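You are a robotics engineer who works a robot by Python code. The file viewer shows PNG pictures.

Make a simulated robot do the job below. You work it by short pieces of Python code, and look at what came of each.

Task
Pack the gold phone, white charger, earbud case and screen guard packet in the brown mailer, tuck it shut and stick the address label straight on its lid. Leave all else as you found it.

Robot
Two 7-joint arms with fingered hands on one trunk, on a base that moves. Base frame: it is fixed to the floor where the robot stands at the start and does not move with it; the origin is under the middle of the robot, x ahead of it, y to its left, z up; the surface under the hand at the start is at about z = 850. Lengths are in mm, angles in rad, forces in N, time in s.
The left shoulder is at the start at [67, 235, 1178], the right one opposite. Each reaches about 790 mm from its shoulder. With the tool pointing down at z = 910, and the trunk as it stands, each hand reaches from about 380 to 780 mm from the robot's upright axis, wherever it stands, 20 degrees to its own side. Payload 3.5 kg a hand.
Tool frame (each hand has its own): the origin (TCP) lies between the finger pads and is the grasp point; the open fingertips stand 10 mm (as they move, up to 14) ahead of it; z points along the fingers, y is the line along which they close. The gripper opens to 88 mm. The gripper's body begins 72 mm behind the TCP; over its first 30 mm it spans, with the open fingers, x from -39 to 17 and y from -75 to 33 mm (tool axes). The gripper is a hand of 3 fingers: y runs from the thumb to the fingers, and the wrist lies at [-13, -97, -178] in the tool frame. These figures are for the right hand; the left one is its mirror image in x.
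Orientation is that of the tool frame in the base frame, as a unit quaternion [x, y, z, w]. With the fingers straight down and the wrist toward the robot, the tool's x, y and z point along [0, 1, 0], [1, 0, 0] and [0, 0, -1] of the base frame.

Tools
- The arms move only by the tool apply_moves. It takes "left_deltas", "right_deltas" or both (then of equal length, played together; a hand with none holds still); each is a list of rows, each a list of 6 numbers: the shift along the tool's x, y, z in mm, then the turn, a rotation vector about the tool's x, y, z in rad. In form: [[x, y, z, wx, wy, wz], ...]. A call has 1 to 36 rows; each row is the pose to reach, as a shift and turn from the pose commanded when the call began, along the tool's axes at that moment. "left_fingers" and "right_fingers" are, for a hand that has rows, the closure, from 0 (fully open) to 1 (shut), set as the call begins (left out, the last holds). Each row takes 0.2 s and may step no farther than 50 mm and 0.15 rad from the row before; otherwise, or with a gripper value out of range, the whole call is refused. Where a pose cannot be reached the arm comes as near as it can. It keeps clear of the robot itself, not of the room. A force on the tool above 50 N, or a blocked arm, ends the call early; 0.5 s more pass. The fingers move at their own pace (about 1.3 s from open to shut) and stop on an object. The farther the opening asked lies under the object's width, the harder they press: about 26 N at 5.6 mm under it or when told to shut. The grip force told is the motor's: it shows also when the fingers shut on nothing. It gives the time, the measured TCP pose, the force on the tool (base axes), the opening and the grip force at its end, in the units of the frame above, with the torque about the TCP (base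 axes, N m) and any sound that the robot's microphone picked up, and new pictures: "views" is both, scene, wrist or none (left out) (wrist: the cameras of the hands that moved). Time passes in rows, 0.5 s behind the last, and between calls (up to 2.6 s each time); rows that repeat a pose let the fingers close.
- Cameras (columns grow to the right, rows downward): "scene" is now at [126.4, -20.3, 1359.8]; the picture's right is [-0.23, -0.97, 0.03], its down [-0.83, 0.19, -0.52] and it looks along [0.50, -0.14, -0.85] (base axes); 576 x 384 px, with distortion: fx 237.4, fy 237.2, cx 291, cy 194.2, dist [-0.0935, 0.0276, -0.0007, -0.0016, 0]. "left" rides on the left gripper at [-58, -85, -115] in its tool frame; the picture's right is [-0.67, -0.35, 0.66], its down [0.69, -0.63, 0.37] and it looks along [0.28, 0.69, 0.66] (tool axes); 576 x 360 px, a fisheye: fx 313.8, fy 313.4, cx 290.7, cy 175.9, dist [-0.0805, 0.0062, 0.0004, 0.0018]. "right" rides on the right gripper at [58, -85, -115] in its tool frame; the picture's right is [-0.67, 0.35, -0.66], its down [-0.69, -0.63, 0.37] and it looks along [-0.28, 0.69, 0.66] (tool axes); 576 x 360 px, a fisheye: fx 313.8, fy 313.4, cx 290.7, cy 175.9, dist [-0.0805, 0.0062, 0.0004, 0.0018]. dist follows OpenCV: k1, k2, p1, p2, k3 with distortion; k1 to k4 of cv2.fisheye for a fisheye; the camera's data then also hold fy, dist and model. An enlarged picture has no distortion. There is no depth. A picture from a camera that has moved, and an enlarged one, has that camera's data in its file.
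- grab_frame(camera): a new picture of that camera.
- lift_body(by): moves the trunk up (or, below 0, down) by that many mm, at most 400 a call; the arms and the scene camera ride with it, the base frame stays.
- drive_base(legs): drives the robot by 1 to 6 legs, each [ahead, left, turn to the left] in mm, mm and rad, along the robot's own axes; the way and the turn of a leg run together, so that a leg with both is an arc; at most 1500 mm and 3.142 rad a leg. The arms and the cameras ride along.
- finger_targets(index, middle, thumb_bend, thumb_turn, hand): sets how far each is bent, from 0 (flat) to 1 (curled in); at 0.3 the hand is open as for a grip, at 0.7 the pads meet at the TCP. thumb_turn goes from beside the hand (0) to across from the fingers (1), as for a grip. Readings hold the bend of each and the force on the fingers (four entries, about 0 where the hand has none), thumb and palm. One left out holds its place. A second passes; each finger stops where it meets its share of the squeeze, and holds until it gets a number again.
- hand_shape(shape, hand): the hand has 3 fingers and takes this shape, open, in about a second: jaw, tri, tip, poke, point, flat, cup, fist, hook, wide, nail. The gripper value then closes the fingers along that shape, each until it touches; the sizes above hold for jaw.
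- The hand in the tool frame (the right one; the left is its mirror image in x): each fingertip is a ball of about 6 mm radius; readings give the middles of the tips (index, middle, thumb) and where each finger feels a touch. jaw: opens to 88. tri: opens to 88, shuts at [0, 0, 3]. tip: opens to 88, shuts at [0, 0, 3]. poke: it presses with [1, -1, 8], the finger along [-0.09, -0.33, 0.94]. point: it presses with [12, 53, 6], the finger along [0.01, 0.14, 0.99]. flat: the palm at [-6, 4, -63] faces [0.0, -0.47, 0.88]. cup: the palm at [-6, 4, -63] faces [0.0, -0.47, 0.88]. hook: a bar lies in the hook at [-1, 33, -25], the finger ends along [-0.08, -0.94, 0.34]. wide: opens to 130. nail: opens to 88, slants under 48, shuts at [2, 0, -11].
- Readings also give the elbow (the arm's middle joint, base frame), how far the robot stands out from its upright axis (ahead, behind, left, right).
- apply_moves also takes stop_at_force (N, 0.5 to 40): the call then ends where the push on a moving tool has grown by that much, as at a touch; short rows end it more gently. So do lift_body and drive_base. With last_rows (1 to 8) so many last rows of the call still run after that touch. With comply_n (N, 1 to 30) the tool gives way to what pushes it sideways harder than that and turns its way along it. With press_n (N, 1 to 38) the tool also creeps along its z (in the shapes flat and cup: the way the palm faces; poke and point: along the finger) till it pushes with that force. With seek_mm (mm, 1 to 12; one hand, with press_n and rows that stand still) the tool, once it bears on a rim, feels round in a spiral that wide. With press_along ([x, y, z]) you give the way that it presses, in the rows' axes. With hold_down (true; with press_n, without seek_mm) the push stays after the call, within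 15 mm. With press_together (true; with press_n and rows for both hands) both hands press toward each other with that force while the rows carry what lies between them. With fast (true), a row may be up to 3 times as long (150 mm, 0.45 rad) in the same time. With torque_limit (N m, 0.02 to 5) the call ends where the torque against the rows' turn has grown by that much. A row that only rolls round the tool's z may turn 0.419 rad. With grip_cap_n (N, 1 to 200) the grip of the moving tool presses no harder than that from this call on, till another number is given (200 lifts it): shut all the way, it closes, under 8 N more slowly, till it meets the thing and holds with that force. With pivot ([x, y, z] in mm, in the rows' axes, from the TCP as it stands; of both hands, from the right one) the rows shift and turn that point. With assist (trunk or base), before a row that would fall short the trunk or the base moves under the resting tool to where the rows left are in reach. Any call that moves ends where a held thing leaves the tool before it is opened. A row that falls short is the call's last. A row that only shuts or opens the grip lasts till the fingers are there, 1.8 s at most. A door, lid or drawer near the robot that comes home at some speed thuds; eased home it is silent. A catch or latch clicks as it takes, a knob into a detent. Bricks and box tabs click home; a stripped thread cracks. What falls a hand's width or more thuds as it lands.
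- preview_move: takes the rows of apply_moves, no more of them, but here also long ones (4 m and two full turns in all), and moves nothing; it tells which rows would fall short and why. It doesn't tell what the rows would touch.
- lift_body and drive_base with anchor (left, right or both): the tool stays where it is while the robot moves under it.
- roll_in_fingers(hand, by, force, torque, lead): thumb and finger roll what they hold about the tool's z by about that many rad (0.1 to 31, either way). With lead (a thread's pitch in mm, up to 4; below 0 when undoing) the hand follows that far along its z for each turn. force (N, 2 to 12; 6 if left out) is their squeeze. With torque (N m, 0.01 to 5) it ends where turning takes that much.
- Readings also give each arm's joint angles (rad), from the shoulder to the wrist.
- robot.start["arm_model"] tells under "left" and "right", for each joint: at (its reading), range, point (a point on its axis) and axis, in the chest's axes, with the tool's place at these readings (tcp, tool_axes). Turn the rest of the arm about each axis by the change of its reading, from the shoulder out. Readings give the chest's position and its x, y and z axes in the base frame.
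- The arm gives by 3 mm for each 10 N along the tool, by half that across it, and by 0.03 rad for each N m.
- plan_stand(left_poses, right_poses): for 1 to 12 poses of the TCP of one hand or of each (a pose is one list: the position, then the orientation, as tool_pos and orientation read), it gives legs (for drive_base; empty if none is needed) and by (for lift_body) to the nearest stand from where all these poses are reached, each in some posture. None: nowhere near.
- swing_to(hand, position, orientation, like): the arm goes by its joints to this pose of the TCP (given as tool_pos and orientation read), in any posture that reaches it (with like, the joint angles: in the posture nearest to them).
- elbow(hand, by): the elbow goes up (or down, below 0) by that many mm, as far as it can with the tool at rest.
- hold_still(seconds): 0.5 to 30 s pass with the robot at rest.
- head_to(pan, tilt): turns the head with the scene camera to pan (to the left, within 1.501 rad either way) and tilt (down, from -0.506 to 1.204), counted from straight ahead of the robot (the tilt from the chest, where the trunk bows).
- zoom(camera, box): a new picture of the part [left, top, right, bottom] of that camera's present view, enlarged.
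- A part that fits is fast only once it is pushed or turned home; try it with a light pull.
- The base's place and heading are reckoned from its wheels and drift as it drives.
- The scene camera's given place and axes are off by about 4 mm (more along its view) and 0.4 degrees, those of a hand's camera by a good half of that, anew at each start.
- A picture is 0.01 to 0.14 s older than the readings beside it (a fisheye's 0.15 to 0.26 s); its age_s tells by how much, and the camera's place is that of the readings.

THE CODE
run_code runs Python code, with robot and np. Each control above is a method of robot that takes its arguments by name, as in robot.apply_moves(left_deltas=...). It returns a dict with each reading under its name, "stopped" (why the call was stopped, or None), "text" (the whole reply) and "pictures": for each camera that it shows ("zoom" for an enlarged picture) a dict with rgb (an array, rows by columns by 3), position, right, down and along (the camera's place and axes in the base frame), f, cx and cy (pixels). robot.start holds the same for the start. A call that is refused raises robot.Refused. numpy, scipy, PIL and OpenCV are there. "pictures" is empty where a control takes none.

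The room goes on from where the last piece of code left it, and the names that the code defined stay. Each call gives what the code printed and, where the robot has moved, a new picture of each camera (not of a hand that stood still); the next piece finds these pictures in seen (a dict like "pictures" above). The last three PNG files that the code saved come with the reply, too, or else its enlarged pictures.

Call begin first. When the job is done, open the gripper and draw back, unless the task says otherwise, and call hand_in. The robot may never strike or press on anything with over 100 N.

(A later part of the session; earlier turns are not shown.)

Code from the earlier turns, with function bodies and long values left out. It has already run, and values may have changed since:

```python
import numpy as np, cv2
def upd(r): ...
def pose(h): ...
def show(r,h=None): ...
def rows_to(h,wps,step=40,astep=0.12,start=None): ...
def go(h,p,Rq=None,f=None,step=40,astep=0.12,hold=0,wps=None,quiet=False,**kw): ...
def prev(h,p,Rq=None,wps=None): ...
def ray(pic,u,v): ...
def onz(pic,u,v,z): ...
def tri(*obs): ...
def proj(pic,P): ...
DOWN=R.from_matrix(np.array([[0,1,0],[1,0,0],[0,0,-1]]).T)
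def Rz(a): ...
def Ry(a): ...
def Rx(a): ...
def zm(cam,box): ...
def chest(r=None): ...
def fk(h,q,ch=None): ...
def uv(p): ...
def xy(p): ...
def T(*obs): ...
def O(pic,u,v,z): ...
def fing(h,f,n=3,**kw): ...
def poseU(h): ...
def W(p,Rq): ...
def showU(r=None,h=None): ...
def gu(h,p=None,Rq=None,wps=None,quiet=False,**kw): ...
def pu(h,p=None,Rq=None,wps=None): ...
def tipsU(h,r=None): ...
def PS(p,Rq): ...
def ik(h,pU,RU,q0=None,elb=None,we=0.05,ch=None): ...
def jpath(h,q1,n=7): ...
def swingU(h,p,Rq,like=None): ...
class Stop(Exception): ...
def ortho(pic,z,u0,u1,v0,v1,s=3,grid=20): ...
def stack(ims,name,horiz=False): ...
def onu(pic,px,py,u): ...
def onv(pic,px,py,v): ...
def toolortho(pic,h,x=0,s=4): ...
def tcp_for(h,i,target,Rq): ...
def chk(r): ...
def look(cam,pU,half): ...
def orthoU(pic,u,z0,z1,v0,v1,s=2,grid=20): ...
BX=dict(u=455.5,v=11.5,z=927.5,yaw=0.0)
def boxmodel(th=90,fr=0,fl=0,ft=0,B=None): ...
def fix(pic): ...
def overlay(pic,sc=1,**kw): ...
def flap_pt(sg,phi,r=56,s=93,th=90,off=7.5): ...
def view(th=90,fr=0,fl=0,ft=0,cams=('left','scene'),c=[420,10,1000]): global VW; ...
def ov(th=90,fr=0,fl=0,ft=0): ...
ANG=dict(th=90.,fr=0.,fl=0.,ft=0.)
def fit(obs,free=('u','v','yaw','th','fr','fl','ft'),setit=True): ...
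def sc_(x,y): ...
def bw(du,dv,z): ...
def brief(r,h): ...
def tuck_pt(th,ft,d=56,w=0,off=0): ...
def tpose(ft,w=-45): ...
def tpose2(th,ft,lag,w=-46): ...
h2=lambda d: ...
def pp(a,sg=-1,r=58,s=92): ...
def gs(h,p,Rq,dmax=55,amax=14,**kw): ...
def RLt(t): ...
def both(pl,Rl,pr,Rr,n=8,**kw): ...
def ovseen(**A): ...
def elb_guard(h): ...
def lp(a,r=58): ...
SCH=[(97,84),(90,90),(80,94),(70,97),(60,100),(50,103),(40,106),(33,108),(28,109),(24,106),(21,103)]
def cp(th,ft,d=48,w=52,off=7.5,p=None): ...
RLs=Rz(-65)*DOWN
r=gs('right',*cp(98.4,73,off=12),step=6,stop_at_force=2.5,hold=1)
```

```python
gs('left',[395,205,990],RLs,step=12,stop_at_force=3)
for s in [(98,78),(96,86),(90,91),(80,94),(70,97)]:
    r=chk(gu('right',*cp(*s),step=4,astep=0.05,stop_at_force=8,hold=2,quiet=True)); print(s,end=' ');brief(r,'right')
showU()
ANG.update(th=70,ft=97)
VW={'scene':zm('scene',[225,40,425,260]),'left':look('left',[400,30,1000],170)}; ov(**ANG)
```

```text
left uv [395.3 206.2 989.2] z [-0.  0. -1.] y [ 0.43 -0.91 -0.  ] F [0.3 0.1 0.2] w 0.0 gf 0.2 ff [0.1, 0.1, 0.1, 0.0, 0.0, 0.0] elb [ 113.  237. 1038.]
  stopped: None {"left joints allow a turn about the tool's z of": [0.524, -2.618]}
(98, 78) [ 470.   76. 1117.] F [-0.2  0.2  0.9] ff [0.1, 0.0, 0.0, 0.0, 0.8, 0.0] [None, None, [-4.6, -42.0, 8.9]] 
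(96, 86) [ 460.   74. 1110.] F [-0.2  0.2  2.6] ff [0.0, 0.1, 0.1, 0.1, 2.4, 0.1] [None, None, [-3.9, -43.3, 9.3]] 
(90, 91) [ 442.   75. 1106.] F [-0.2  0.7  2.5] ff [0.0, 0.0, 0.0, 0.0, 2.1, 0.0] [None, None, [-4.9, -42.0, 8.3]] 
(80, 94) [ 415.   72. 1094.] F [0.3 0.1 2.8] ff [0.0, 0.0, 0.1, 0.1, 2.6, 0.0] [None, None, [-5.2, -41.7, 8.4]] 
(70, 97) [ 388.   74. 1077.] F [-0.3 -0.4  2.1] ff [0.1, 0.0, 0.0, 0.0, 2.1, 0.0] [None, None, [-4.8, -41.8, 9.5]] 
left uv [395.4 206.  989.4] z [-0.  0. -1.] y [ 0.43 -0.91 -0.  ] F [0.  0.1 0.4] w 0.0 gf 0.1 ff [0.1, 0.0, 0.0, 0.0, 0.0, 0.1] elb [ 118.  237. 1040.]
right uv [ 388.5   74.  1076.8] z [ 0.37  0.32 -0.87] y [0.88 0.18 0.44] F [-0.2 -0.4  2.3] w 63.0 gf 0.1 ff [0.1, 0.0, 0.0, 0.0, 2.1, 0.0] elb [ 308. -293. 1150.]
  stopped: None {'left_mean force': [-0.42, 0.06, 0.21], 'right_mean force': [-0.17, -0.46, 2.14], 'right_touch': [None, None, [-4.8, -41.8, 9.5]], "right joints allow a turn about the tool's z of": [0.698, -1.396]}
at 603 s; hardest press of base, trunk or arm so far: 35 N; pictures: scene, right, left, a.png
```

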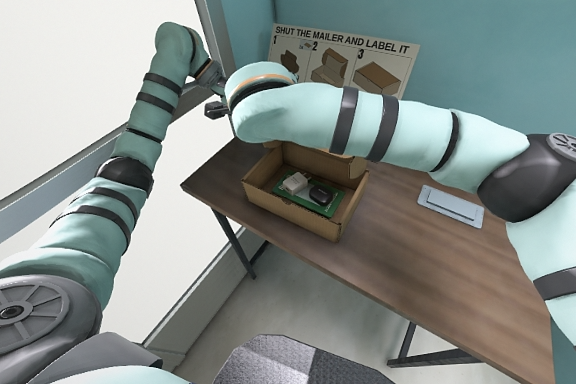

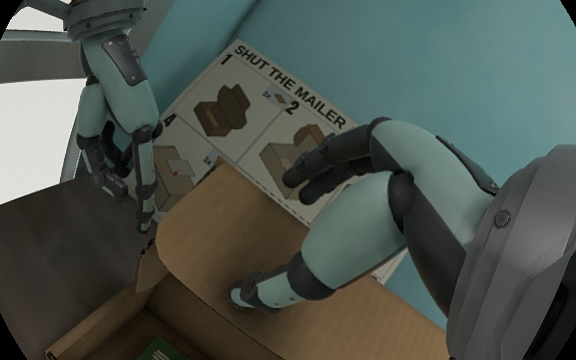

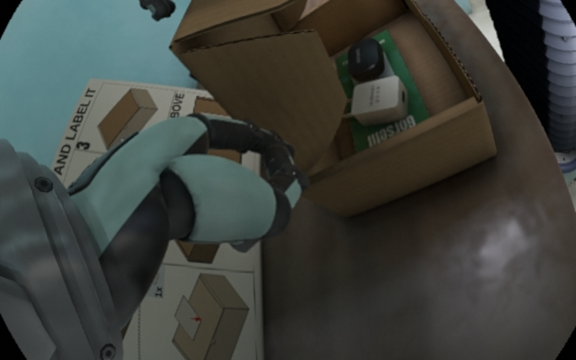

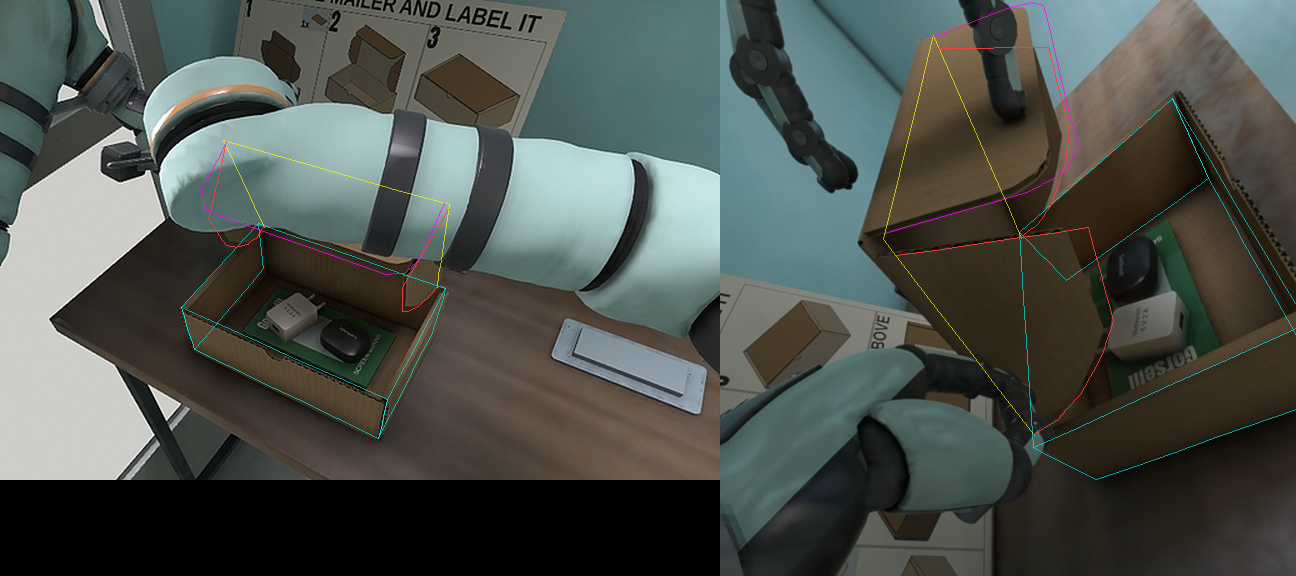

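```python
for s in [(61,101),(53,104)]:
    r=chk(gu('right',*cp(*s,d=46),step=4,astep=0.05,stop_at_force=8,hold=2,quiet=True)); print(s,end=' ');brief(r,'right')
ANG.update(th=56,ft=102)
VW={'left':look('left',[380,60,1000],130),'right':look('right',[350,40,1000],150)}
stack([overlay(VW['left'],1.5,**ANG),overlay(VW['right'],1.5,**ANG)],'a.png',True)
```

```text
(61, 101) [ 368.   73. 1063.] F [-0.8  0.3  4.9] ff [1.9, 2.1, 0.0, 0.0, 2.0, 0.0] [[5.3, 34.0, 6.6], [-9.2, 34.4, 5.0], [-1.2, -37.5, 7.8]] 
(53, 104) [ 358.   70. 1040.] F [-0.1  1.8  2.2] ff [1.1, 0.4, 0.0, 0.0, 1.8, 0.0] [[5.5, 33.3, 2.5], [-9.4, 30.8, 3.1], [0.0, -36.0, 7.8]]
at 607 s; hardest press of base, trunk or arm so far: 35 N; pictures: scene, right, a.png
```

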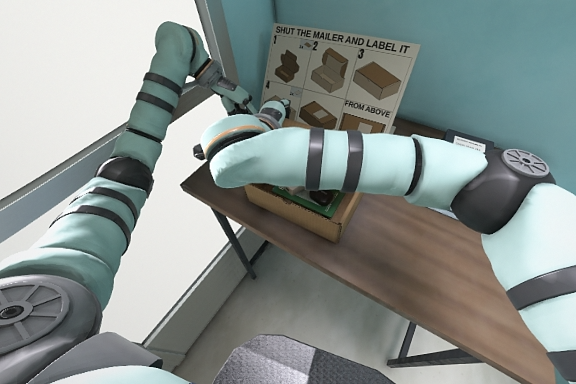

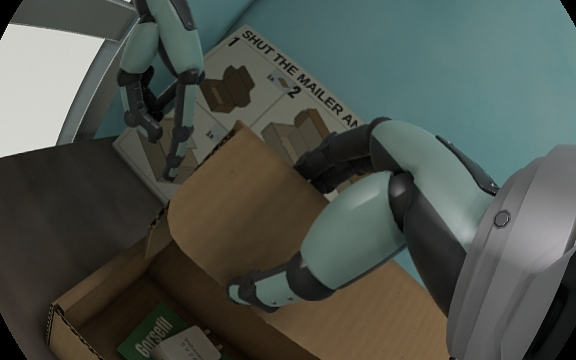

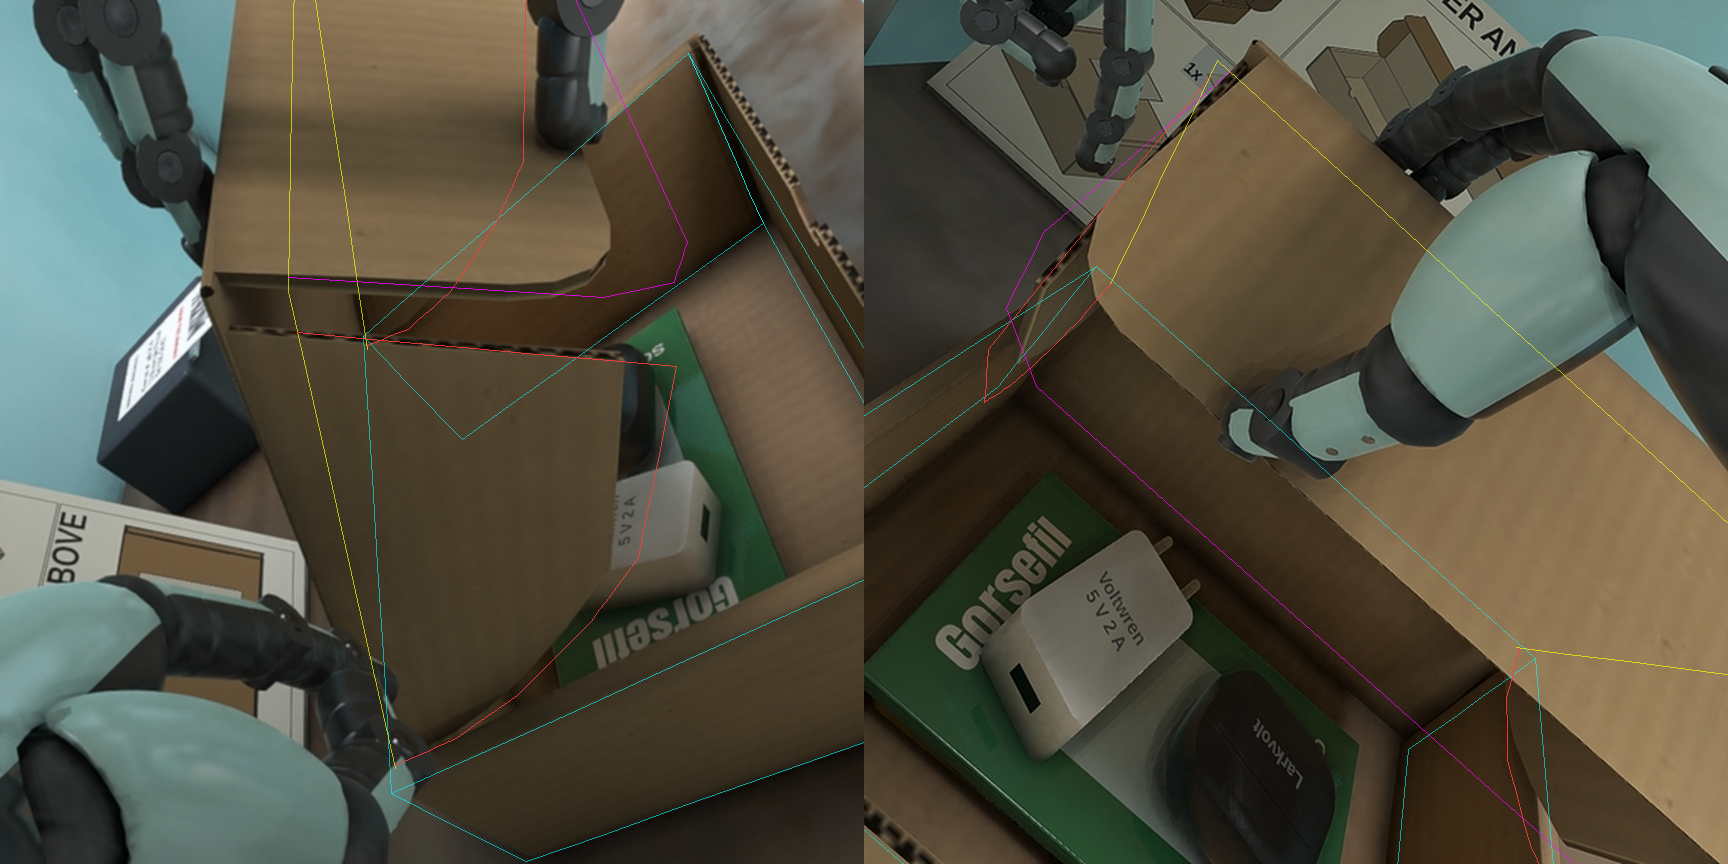

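```python
h15=lambda d,ox=0:{k:((x-ox-0.25)/1.5,(y-0.25)/1.5) for k,(x,y) in d.items()}
fit([(VW['left'],h15(dict(lidL=(212,285),Ltip=(622,358),tuckL3=(609,220)))),(VW['right'],h15(dict(lidL=(1250,48),tuckL3=(1115,315)),864))],free=('th','ft','fl'))
def lidco(P,th=None):
    th=ANG['th'] if th is None else th
    q=Rz(-BX['yaw']).apply(np.array(P)-[BX['u'],BX['v'],BX['z']]); t=np.radians(th)
    return np.stack([q@[-np.cos(t),0,np.sin(t)],q@[-np.sin(t),0,-np.cos(t)],q[...,1]],-1).round(1)
print(lidco(tipsU('right')))
for f in (0.36,0.44,0.51):
    r=fing('right',f,3,grip_cap_n=8); brief(r,'right'); print(r['right_grip_width'],r['right_fingertips'])
VW={'left':look('left',[380,60,1000],130),'right':look('right',[350,40,1000],150)}
ANG.update(th=59,ft=100)
stack([overlay(VW['left'],1.5,**ANG),overlay(VW['right'],1.5,**ANG)],'a.png',True)
```

```text
{'u': 456.2, 'v': 17.4, 'z': 927.5, 'yaw': 1.6, 'th': 61.7, 'fr': 99.0, 'fl': 95.3, 'ft': 102.3} rms 7.8
[[144.2  -3.1  67.1]
 [141.5  -5.6  52.6]
 [141.2  68.8  52.3]]
[ 358.   70. 1040.] F [0.  0.9 2. ] ff [5.8, 2.7, 0.0, 0.1, 7.9, 0.0] [[5.4, 33.6, 3.5], [-9.1, 30.2, 2.8], [-1.0, -39.4, 9.8]] 
59.4 [[5.8, 35.2, 3.6], [-9.6, 35.9, 2.3], [2.8, -36.4, 3.2]]
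[ 358.   70. 1040.] F [0.5 0.8 1.5] ff [5.8, 2.7, 0.0, 0.0, 8.0, 0.1] [[5.3, 32.9, 3.1], [-8.8, 30.2, 3.1], [-1.4, -39.6, 9.4]] 
59.4 [[5.8, 35.2, 3.6], [-9.6, 35.9, 2.3], [2.8, -36.4, 3.2]]
[ 358.   70. 1040.] F [0.5 0.8 1.5] ff [5.8, 2.7, 0.0, 0.1, 8.0, 0.0] [[5.0, 32.0, 2.9], [-8.9, 31.0, 2.4], [-2.2, -38.8, 9.0]] 
59.4 [[5.8, 35.2, 3.6], [-9.6, 35.9, 2.3], [2.8, -36.4, 3.2]]
at 610 s; hardest press of base, trunk or arm so far: 35 N; pictures: scene, a.png
```

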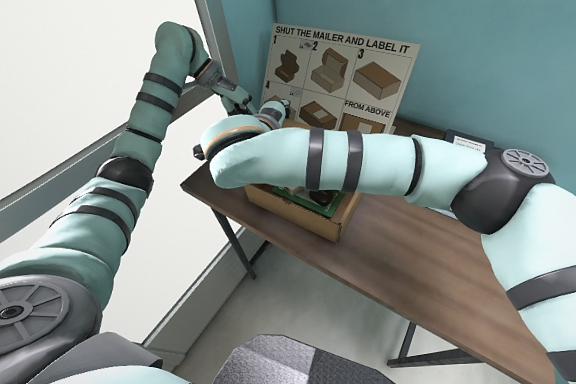

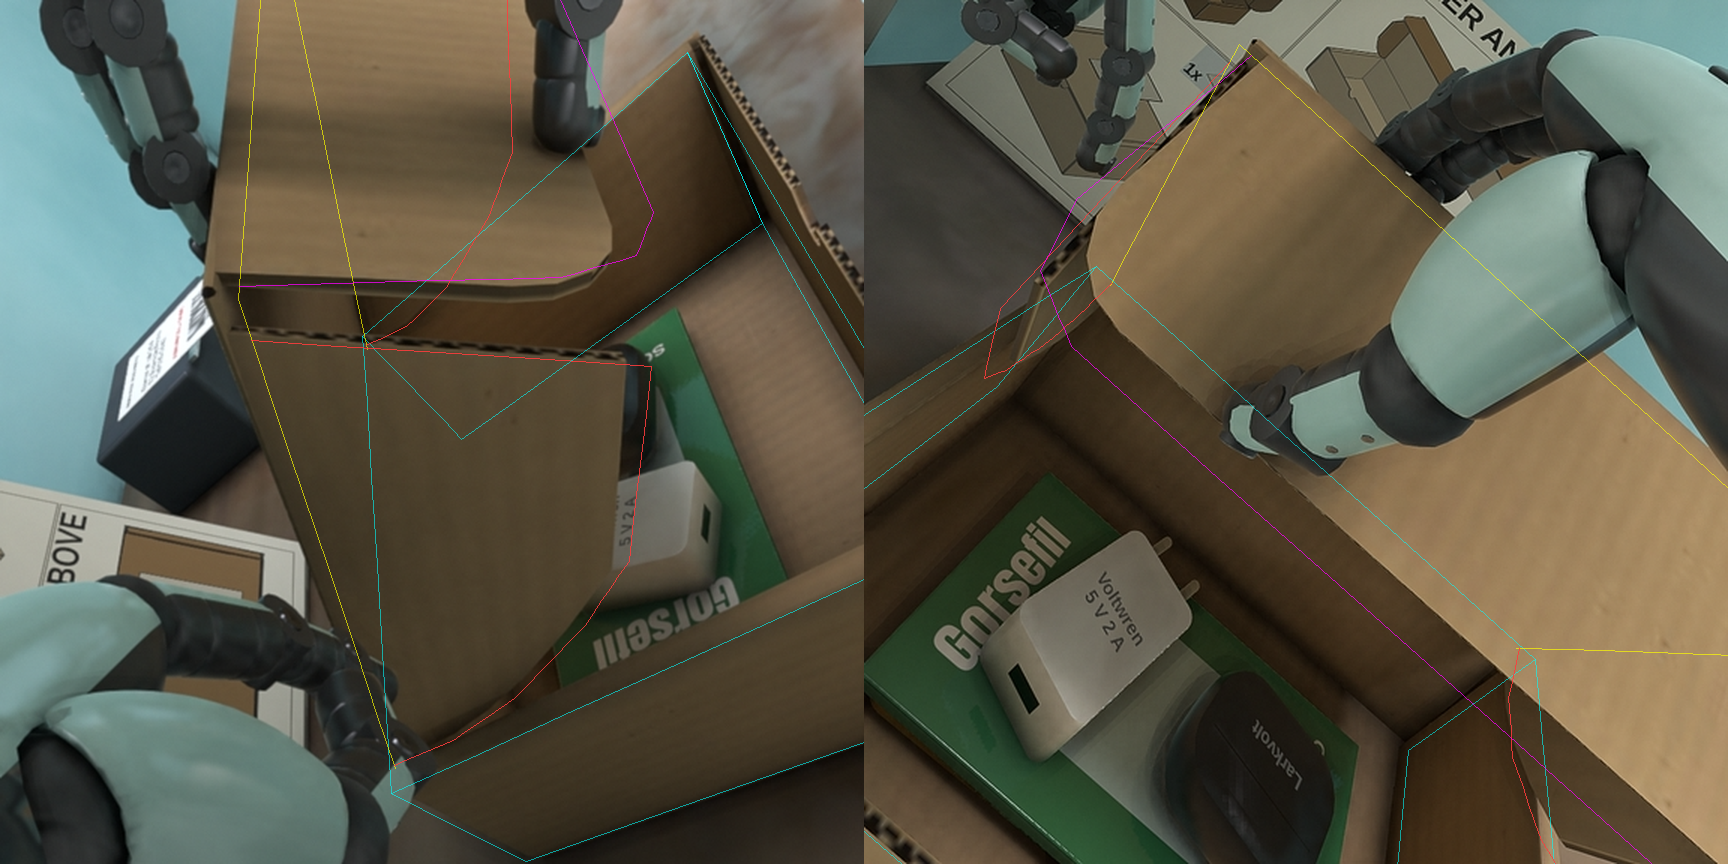

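```python
r=fing('right',0.31,4); brief(r,'right'); print(r['right_grip_width'])
r=chk(gu('left',[405,225,990],Rz(-70)*DOWN,step=10,stop_at_force=3))
r=upd(robot.hand_shape(shape='jaw',hand='left')); r=fing('left',0.0,3)
RLs=Rz(-76)*Ry(-3)*DOWN; RLs=Ry(-4)*Rz(-76)*DOWN
w=[(tcp_for('left',0,bw(-10,165,950),RLs),RLs),(tcp_for('left',0,bw(24,160,905),RLs),RLs),(tcp_for('left',0,bw(24,84,900),RLs),RLs),(tcp_for('left',0,bw(6,84,900),RLs),RLs)]
pu('left',wps=w); print([x[0].round(0) for x in w]); showU()
```

```text
[ 358.   70. 1040.] F [-0.1  0.4  1.6] ff [0.7, 0.2, 0.1, 0.1, 1.6, 0.1] [[5.2, 31.6, 3.2], None, [0.6, -37.5, 8.2]] 
61.2
left uv [405.4 222.8 990.9] z [ 0. -0. -1.] y [ 0.34 -0.94  0.  ] F [-0.1  0.4  0.3] w 0.0 gf 0.0 ff [0.0, 0.0, 0.0, 0.1, 0.0, 0.0] elb [ 131.  233. 1060.]
  stopped: None {'right_touch': [[5.5, 31.7, 3.9], None, [-0.6, -36.3, 8.9]], "left joints allow a turn about the tool's z of": [0.524, -2.618]}
left hand would fall short: row 4 (row 4: the arm is stretched; short by 8.0 mm and 0.0 rad; another posture of the arm reaches the last pose; with assist the robot looks for a place from which the rows are in reach)
left fingertips at the last pose, as now bent (base frame): [[431.0, 190.0, 900.0], [444.0, 196.0, 900.0], [393.0, 283.0, 900.0]]
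[array([436., 232., 952.]), array([470., 228., 907.]), array([472., 152., 902.]), array([454., 151., 902.])]
left uv [405.6 222.8 991. ] z [ 0.   -0.01 -1.  ] y [ 0.34 -0.94  0.01] F [-0.6  0.8  0.3] w 87.9 gf 0.1 ff [0.1, 0.0, 0.0, 0.1, 0.0, 0.0] elb [ 131.  233. 1060.]
right uv [ 358.1   70.4 1040.1] z [ 0.45  0.24 -0.86] y [0.85 0.17 0.5 ] F [0.4 1.1 1.8] w 61.3 gf 5.4 ff [4.5, 1.7, 0.0, 0.0, 6.0, 0.1] elb [ 295. -273. 1131.]
  stopped: None {'left_mean force': [0.11, 0.22, 0.16], 'right_mean force': [-0.28, 0.38, 1.69], 'right_touch': [[5.4, 31.7, 3.0], [-9.1, 28.6, 3.4], [-1.5, -39.6, 9.1]], "left joints allow a turn about the tool's z of": [0.524, -2.618]}
at 614 s; hardest press of base, trunk or arm so far: 35 N; pictures: scene, left
```

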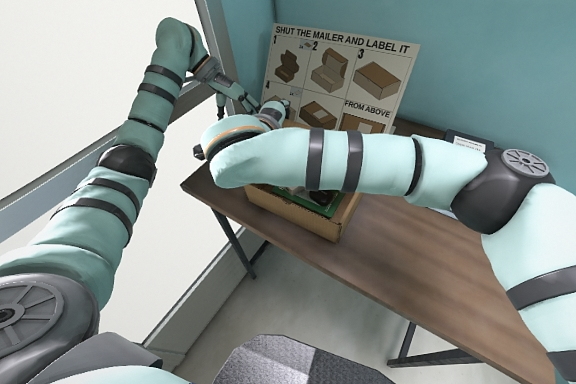

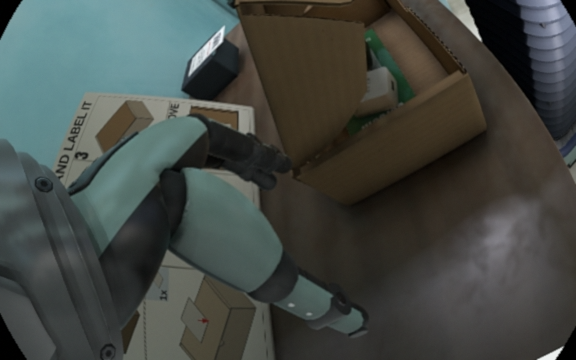

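```python
RLs=Ry(-4)*Rz(-72)*DOWN
w=[(tcp_for('left',0,bw(-10,142,960),RLs),RLs),(tcp_for('left',0,bw(23,136,935),RLs),RLs),(tcp_for('left',0,bw(23,86,902),RLs),RLs),(tcp_for('left',0,bw(5,86,902),RLs),RLs)]
pu('left',wps=w)
for x in w[:3]: r=chk(gu('left',*x,step=8,stop_at_force=2.5))
print(tipsU('left'))
for du in (17,14,12,10,8):
    r=gu('left',tcp_for('left',0,bw(du,86,902),RLs),RLs,step=2,stop_at_force=2.5,hold=2,quiet=True); print(du,end=' ');brief(r,'left')
    if r['stopped'] or max(r['left_finger forces'])>0.35: break
print(tipsU('left'))
VW={'left':look('left',[400,80,950],160),'right':look('right',[350,40,1000],150)}
ANG.update(th=62,ft=101)
stack([overlay(VW['left'],1.3,**ANG),overlay(VW['right'],1.3,**ANG)],'a.png',True)
```

```text
every row is in reach
left fingertips at the last pose, as now bent (base frame): [[429.0, 192.0, 902.0], [442.0, 199.0, 902.0], [386.0, 282.0, 902.0]]
left uv [433.4 208.6 960.9] z [ 0.07  0.   -1.  ] y [ 0.31 -0.95  0.02] F [0.4 0.7 0. ] w 87.9 gf 0.0 ff [0.1, 0.1, 0.0, 0.1, 0.0, 0.1] elb [ 146.  210. 1041.]
  stopped: None {'right_touch': [[5.1, 31.2, 3.7], [-8.0, 28.8, 3.7], [-0.4, -38.0, 7.8]], "left joints allow a turn about the tool's z of": [0.524, -2.443]}
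left uv [465.  203.6 938.3] z [ 0.07  0.   -1.  ] y [ 0.31 -0.95  0.02] F [-0.1  0.  -0.7] w 87.9 gf 0.0 ff [0.0, 0.0, 0.0, 0.0, 0.0, 0.0] elb [ 171.  189. 1058.]
  stopped: None {'right_touch': [[4.9, 31.0, 2.5], None, [0.3, -37.9, 7.8]], "left joints allow a turn about the tool's z of": [0.175, -2.269]}
left uv [467.6 153.2 902.5] z [ 0.06 -0.   -1.  ] y [ 0.31 -0.95  0.02] F [-0.8  0.2  0.2] w 87.9 gf 0.0 ff [0.0, 0.1, 0.0, 0.0, 0.1, 0.1] elb [ 167.  172. 1017.]
  stopped: None {'right_touch': [[5.0, 30.9, 2.8], None, [-0.3, -37.6, 8.4]], "left joints allow a turn about the tool's z of": [0.349, -1.571]}
[[477.1 104.2 901.1]
 [492.4 108.1 901.3]
 [452.4 200.3 900.8]]
17 [461. 152. 902.] F [ 0.6 -0.1 -0.2] ff [0.4, 0.1, 0.0, 0.0, 0.0, 0.1] [[-13.6, 35.2, -28.9], None, None] 
[[472.  103.2 901.7]
 [485.9 107.4 901.3]
 [445.8 199.4 900.6]]
at 623 s; hardest press of base, trunk or arm so far: 35 N; pictures: scene, left, a.png
```

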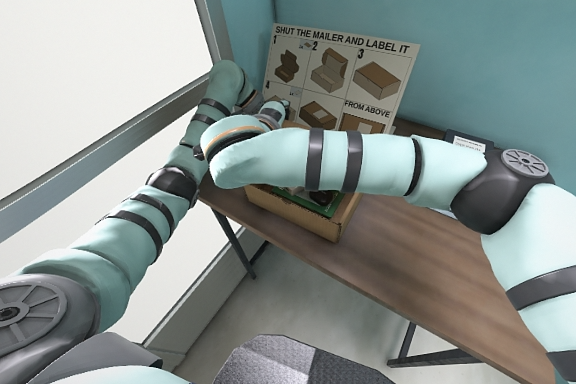

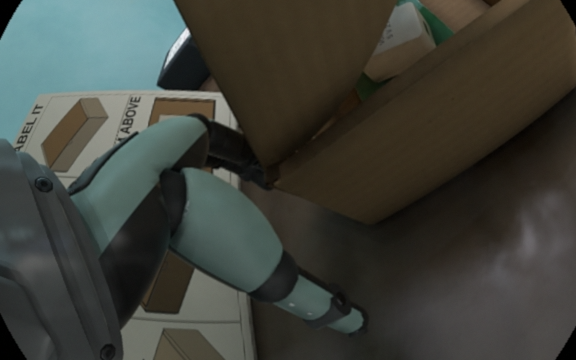

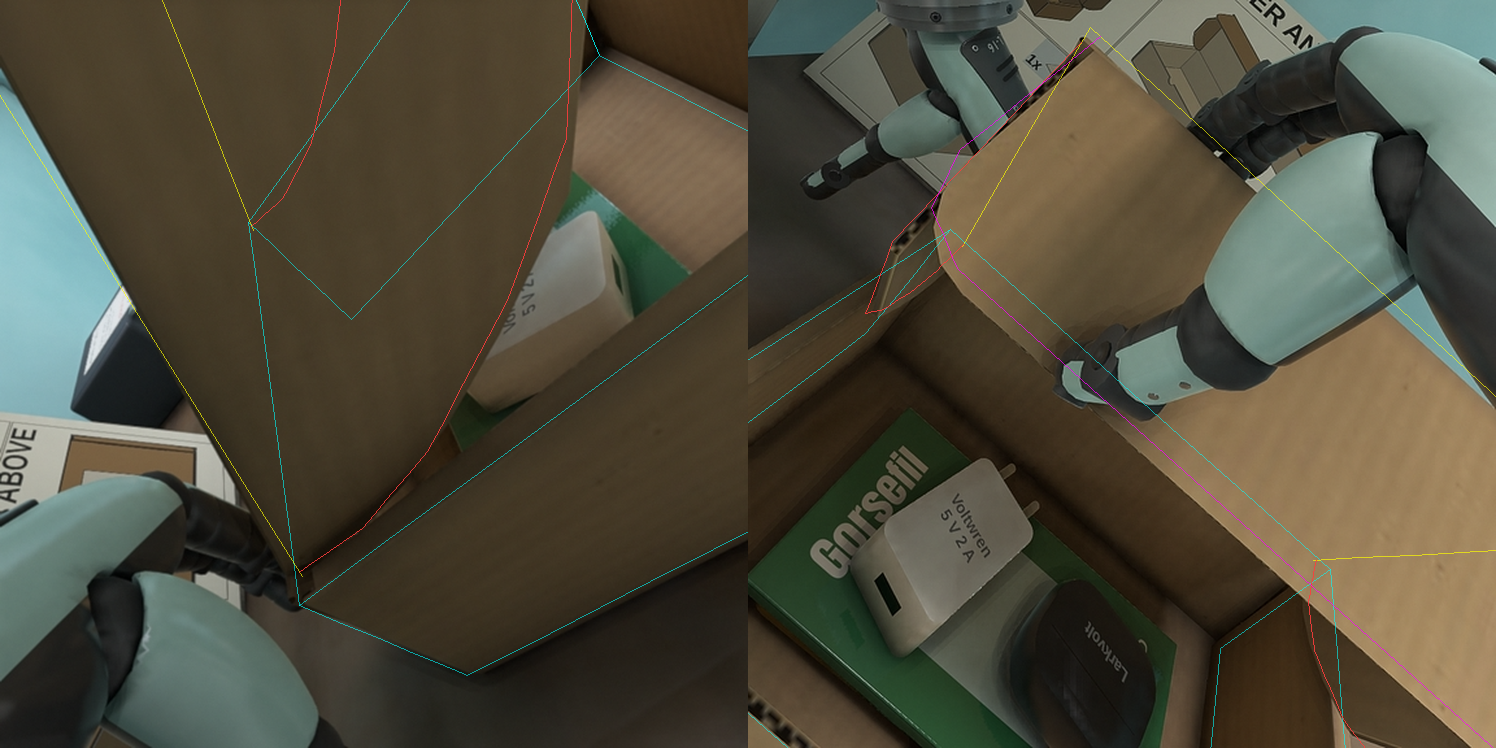

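```python
from scipy.optimize import brentq
def cp2(th,ft,d,c,w=52,nF=-6.0):
    D=100-88*c; Tt=np.array([0,-D/2,2.8]); Ft=np.array([-2,D/2,3.0])
    Tw=tuck_pt(th,ft,d,w,7.5)
    def mk(p): 
        Rq=Rz(BX['yaw']+8)*Ry(-p)*Rx(5)*DOWN; return Tw-Rq.apply(Tt),Rq
    def f(p):
        P,Rq=mk(p); q=Rz(-BX['yaw']).apply(P+Rq.apply(Ft)-[BX['u'],BX['v'],BX['z']]); t=np.radians(th)
        return q@[-np.sin(t),0,-np.cos(t)]-nF
    p=brentq(f,-30,90-th); return mk(p)+(p,)
S2=[(54,103,67,0.25),(50,104,61,0.30),(46,106,55,0.36),(41,107,49,0.42),(36,108,44,0.47),(32,109,42,0.50)]
for s in S2: a=cp2(*s); print(s,a[0].round(0),round(a[2],1))
pu('right',wps=[cp2(*s)[:2] for s in S2])
def rv(**A):
    ANG.update(A); VW['right']=look('right',bw(-140,30,965),150); VW['left']=look('left',bw(-120,90,965),120)
    stack([overlay(VW['left'],1.3,**ANG),overlay(VW['right'],1.3,**ANG)],'a.png',True)
for s in S2[:3]:
    P,Rq,p=cp2(*s)
    r=chk(gu('right',P,Rq,f=s[3],step=3,astep=0.04,stop_at_force=8,hold=2,quiet=True)); print(s,end=' ');brief(r,'right'); print('   ',r['right_grip_width'],lidco(tipsU('right'),s[0]).tolist(),r['left_finger forces'])
rv(th=46,ft=106)
```

```text
(54, 103, 67, 0.25) [ 350.   71. 1022.] 16.4
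(50, 104, 61, 0.3) [ 347.   71. 1015.] 16.4
(46, 106, 55, 0.36) [ 344.   71. 1009.] 17.9
(41, 107, 49, 0.42) [ 339.   70. 1002.] 20.6
(36, 108, 44, 0.47) [333.  69. 994.] 23.5
(32, 109, 42, 0.5) [329.  69. 987.] 27.9
every row is in reach
right fingertips at the last pose, as now bent (base frame): [[338.0, 148.0, 1000.0], [343.0, 134.0, 999.0], [278.0, 121.0, 966.0]]
(54, 103, 67, 0.25) [ 351.   72. 1022.] F [0.1 0.1 2. ] ff [1.8, 0.4, 0.0, 0.1, 1.3, 0.0] [[6.3, 35.0, 5.5], [-7.9, 33.7, 5.5], [-0.9, -37.7, 6.6]] 
    65.0 [[123.7, -7.0, 68.0], [121.1, -7.8, 54.3], [149.3, 67.6, 52.5]] [0.4, 0.0, 0.0, 0.0, 0.0, 0.0]
(50, 104, 61, 0.3) [ 347.   72. 1014.] F [-0.2  1.1  2.3] ff [1.2, 0.3, 0.0, 0.1, 1.4, 0.1] [[4.0, 30.4, 4.9], None, [-0.8, -30.8, 6.5]] 
    56.6 [[121.1, -3.3, 66.8], [118.4, -4.2, 52.5], [146.4, 59.2, 52.3]] [0.2, 0.1, 0.0, 0.1, 0.0, 0.1]
(46, 106, 55, 0.36) [ 343.   70. 1010.] F [-0.5  0.9  2.2] ff [0.8, 0.6, 0.0, 0.0, 1.5, 0.0] [[5.1, 30.8, 5.5], [-7.9, 29.8, 6.0], [0.0, -31.1, 7.6]] 
    56.6 [[121.2, -6.3, 65.6], [118.3, -7.0, 51.2], [150.3, 56.7, 52.7]] [0.2, 0.0, 0.0, 0.0, 0.0, 0.1]
at 629 s; hardest press of base, trunk or arm so far: 35 N; pictures: scene, right, a.png
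```

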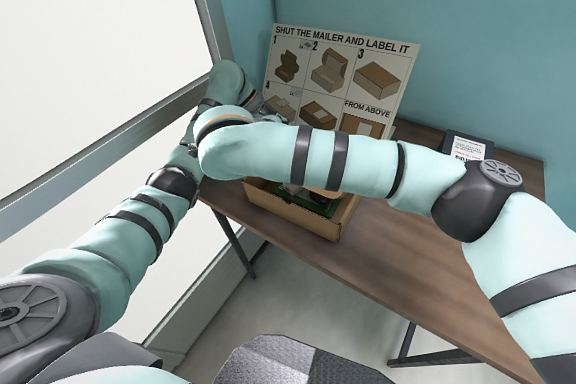

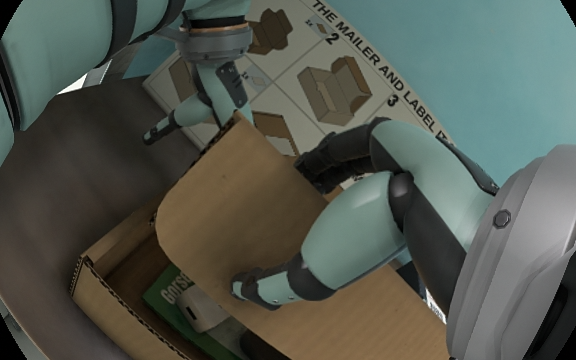

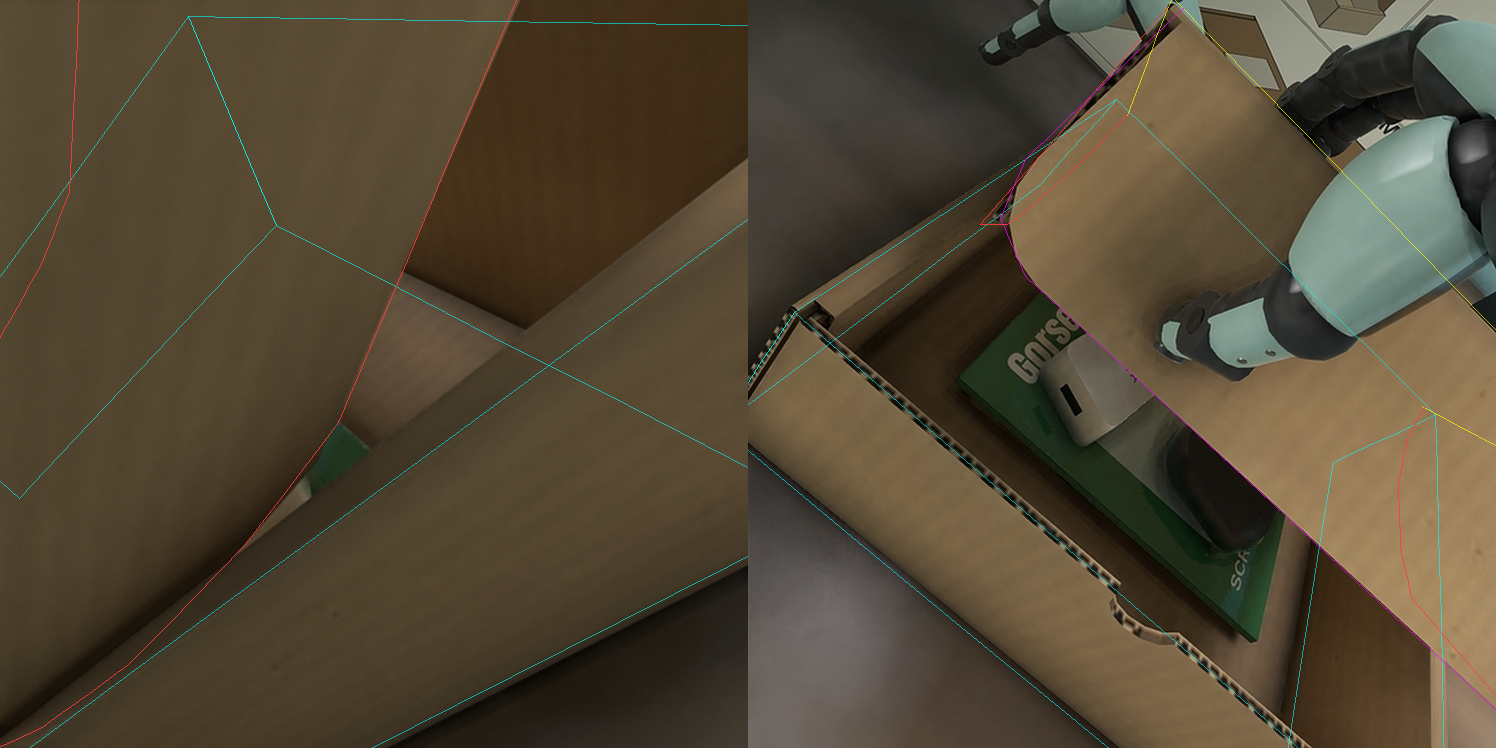

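```python
for s in S2[3:]:
    P,Rq,p=cp2(*s)
    r=chk(gu('right',P,Rq,f=s[3],step=3,astep=0.04,stop_at_force=8,hold=2,quiet=True)); print(s,end=' ');brief(r,'right'); print('   ',r['right_grip_width'],lidco(tipsU('right'),s[0]).tolist(),r['left_finger forces'])
rv(th=32,ft=109)
```

```text
(41, 107, 49, 0.42) [ 338.   69. 1000.] F [-0.6  1.3  2.3] ff [1.4, 0.6, 0.0, 0.0, 1.9, 0.1] [[5.2, 27.6, 5.2], [-9.3, 27.2, 6.4], [0.1, -28.4, 7.2]] 
    50.7 [[118.8, -3.9, 64.5], [116.7, -4.6, 50.1], [148.3, 49.9, 52.4]] [0.0, 0.0, 0.0, 0.0, 0.0, 0.0]
(36, 108, 44, 0.47) [334.  68. 994.] F [0.5 0.3 1.2] ff [1.3, 0.7, 0.0, 0.0, 2.0, 0.0] [[4.9, 26.3, 5.4], [-8.5, 25.3, 5.6], [0.3, -25.8, 5.2]] 
    46.1 [[119.0, -6.6, 63.9], [116.7, -6.2, 49.4], [148.7, 44.6, 51.4]] [0.1, 0.1, 0.0, 0.1, 0.0, 0.0]
(32, 109, 42, 0.5) [329.  69. 987.] F [ 0.4 -0.8  1. ] ff [0.9, 0.4, 0.1, 0.0, 2.0, 0.0] [[4.1, 24.3, 6.1], [-9.5, 25.1, 6.2], [-0.3, -26.0, 6.5]] 
    44.5 [[121.0, -6.9, 62.6], [120.0, -7.6, 50.5], [150.4, 40.8, 53.0]] [0.0, 0.0, 0.1, 0.0, 0.0, 0.0]
at 633 s; hardest press of base, trunk or arm so far: 35 N; pictures: scene, right, a.png
```

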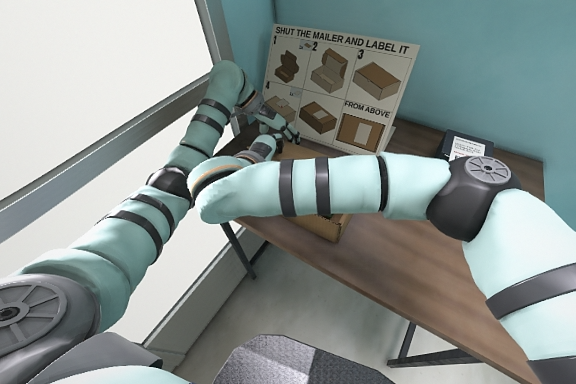

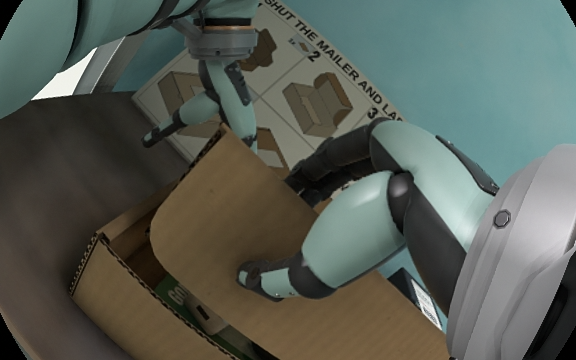

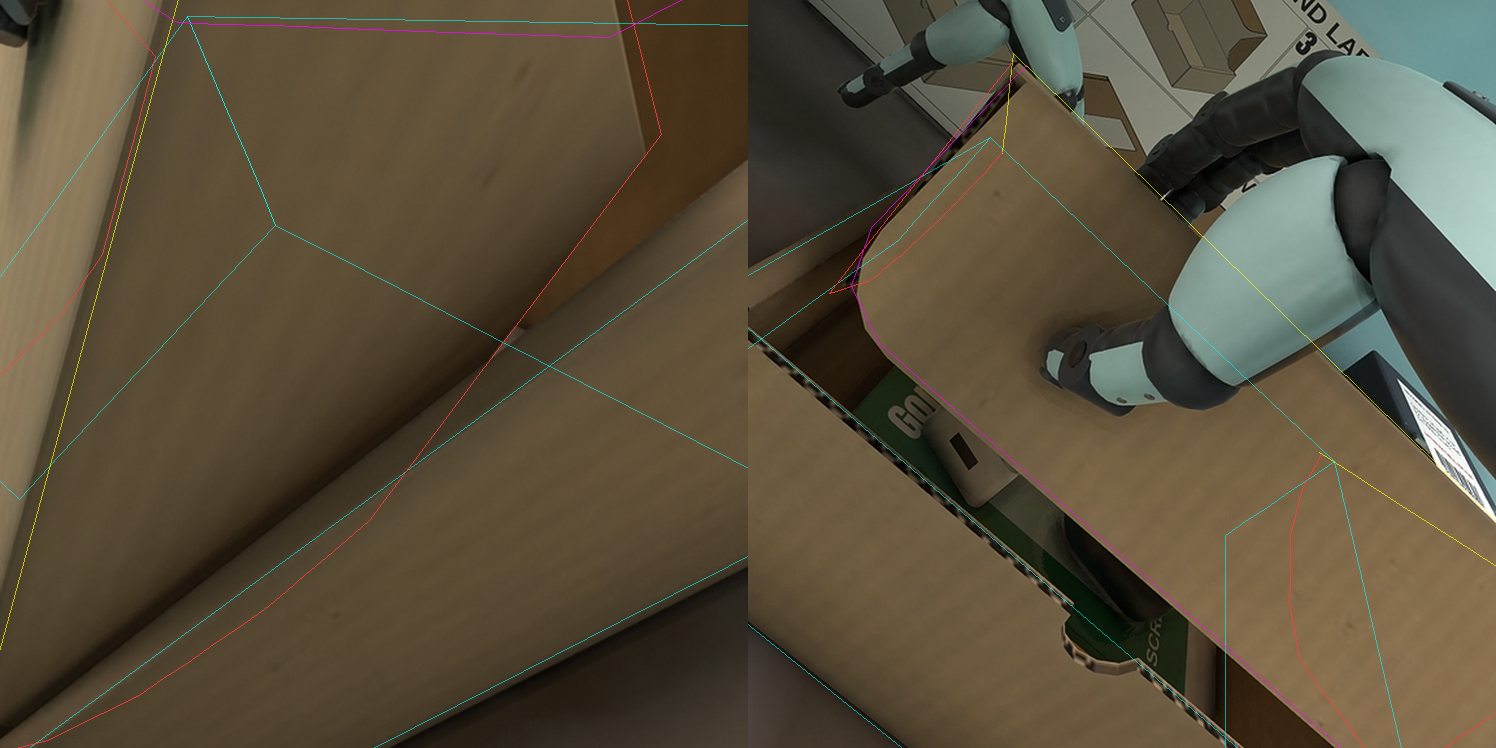

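```python
for s in [(28,109,42,0.5),(24.5,108,41,0.5),(21,104,40,0.5)]:
    P,Rq,p=cp2(*s)
    r=chk(gu('right',P,Rq,step=2.5,astep=0.04,stop_at_force=6,hold=2,quiet=True)); print(s,round(p,1),end=' ');brief(r,'right'); print('   ',r['right_grip_width'],lidco(tipsU('right'),s[0]).tolist(),r['left_finger forces'])
rv(th=21,ft=103)
```

```text
(28, 109, 42, 0.5) 31.9 [325.  70. 978.] F [-1.3  0.3  1.8] ff [1.2, 0.3, 0.1, 0.1, 2.6, 0.0] [[5.1, 24.0, 6.1], [-8.5, 23.9, 6.2], [0.7, -24.5, 6.1]] 
    44.1 [[122.6, -5.9, 65.0], [119.9, -6.9, 51.1], [149.4, 41.8, 55.3]] [0.1, 0.0, 0.0, 0.1, 0.1, 0.1]
(24.5, 108, 41, 0.5) 33.7 [323.  69. 969.] F [-1.6  1.4  1.6] ff [2.4, 0.9, 0.1, 0.1, 3.1, 0.0] [[5.5, 23.7, 4.5], [-8.9, 24.0, 5.9], [-0.2, -24.1, 5.8]] 
    43.1 [[122.2, -4.3, 63.7], [118.2, -5.6, 50.0], [148.9, 41.7, 53.9]] [0.3, 0.0, 0.0, 0.0, 0.0, 0.1]
(21, 104, 40, 0.5) 35.9 [318.  67. 963.] F [-0.2  0.5  1. ] ff [0.7, 0.4, 0.0, 0.1, 1.4, 0.0] [[5.1, 22.9, 7.6], [-10.1, 22.9, 6.4], [-0.3, -23.0, 7.0]] 
    41.8 [[124.3, -3.4, 62.0], [120.8, -5.2, 48.7], [153.4, 40.3, 52.3]] [0.3, 0.0, 0.0, 0.0, 0.0, 0.1]
at 639 s; hardest press of base, trunk or arm so far: 35 N; pictures: scene, right, a.png
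```

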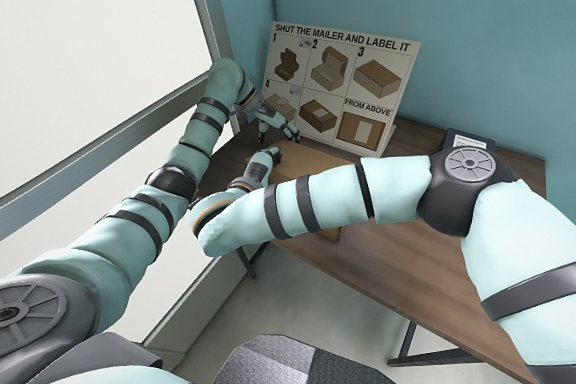

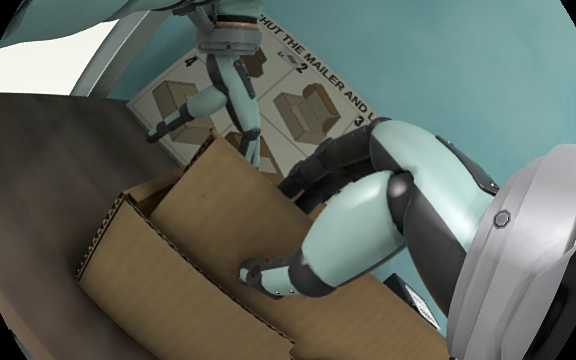

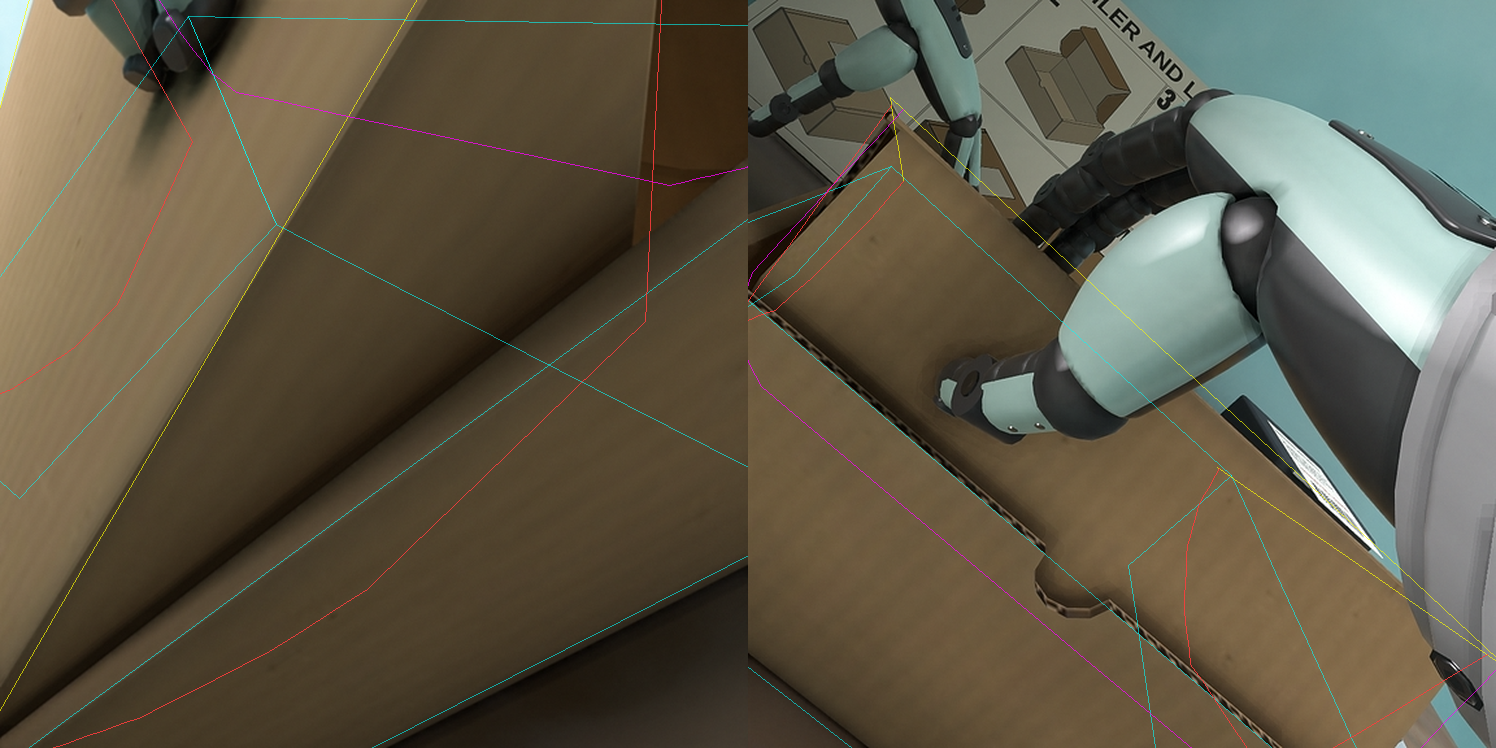

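```python
def lid_pt(th,s,w,off=6.5):
    t=np.radians(th); return np.array([BX['u'],BX['v'],BX['z']])+Rz(BX['yaw']).apply([-s*np.cos(t)+off*np.sin(t),w,s*np.sin(t)+off*np.cos(t)])
def fp(th,s=136,w=56,p=30):
    Rq=Rz(BX['yaw']+8)*Ry(-p)*Rx(5)*DOWN; return tcp_for('right',[0,1],lid_pt(th,s,w),Rq),Rq
for th_,p_ in [(19,33),(14,30),(9,28),(4,26)]:
    r=chk(gu('right',*fp(th_,p=p_),step=3,astep=0.04,stop_at_force=8,hold=2,quiet=True)); print(th_,end=' ');brief(r,'right')
r=gu('right',*fp(-2,p=26),step=1.5,stop_at_force=7,hold=2); print(tipsU('right'),r['text'][-400:])
rv(th=0,ft=90)
```

```text
left uv [461.1 152.3 902.4] z [ 0.07  0.   -1.  ] y [ 0.31 -0.95  0.02] F [-0.1  0.1  0.4] w 85.5 gf 0.1 ff [0.1, 0.0, 0.1, 0.1, 0.0, 0.0] elb [ 159.  176. 1002.]
right uv [312.7  69.  964. ] z [ 0.54  0.18 -0.82] y [0.81 0.13 0.57] F [ 0.1  0.2 -0.5] w 43.6 gf 0.0 ff [0.0, 0.1, 0.0, 0.0, 0.0, 0.1] elb [ 267. -236. 1142.]
  stopped: stopped in row 4 (right hand): the held thing left the tool; the commanded pose is now the measured one {"right joints allow a turn about the tool's z of": [0.0, -1.745], 'stopped in row 4 (right hand)': 'the held thing left the tool; the commanded pose is now the measured one'}
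Traceback (most recent call last):
  File "code111", line 7, in <module>
    r=chk(gu('right',*fp(th_,p=p_),step=3,astep=0.04,stop_at_force=8,hold=2,quiet=True)); print(th_,end=' ');brief(r,'right')
  File "code61", line 4, in chk
    if r['stopped'] or bad: showU(r); raise Stop(str(r['stopped'])+str(bad))
                                      ^^^^^^^^^^^^^^^^^^^^^^^^^^^^^^^^^^^^^^
Stop: stopped in row 4 (right hand): the held thing left the tool; the commanded pose is now the measured one[]
at 640 s; hardest press of base, trunk or arm so far: 35 N; pictures: scene, right
```

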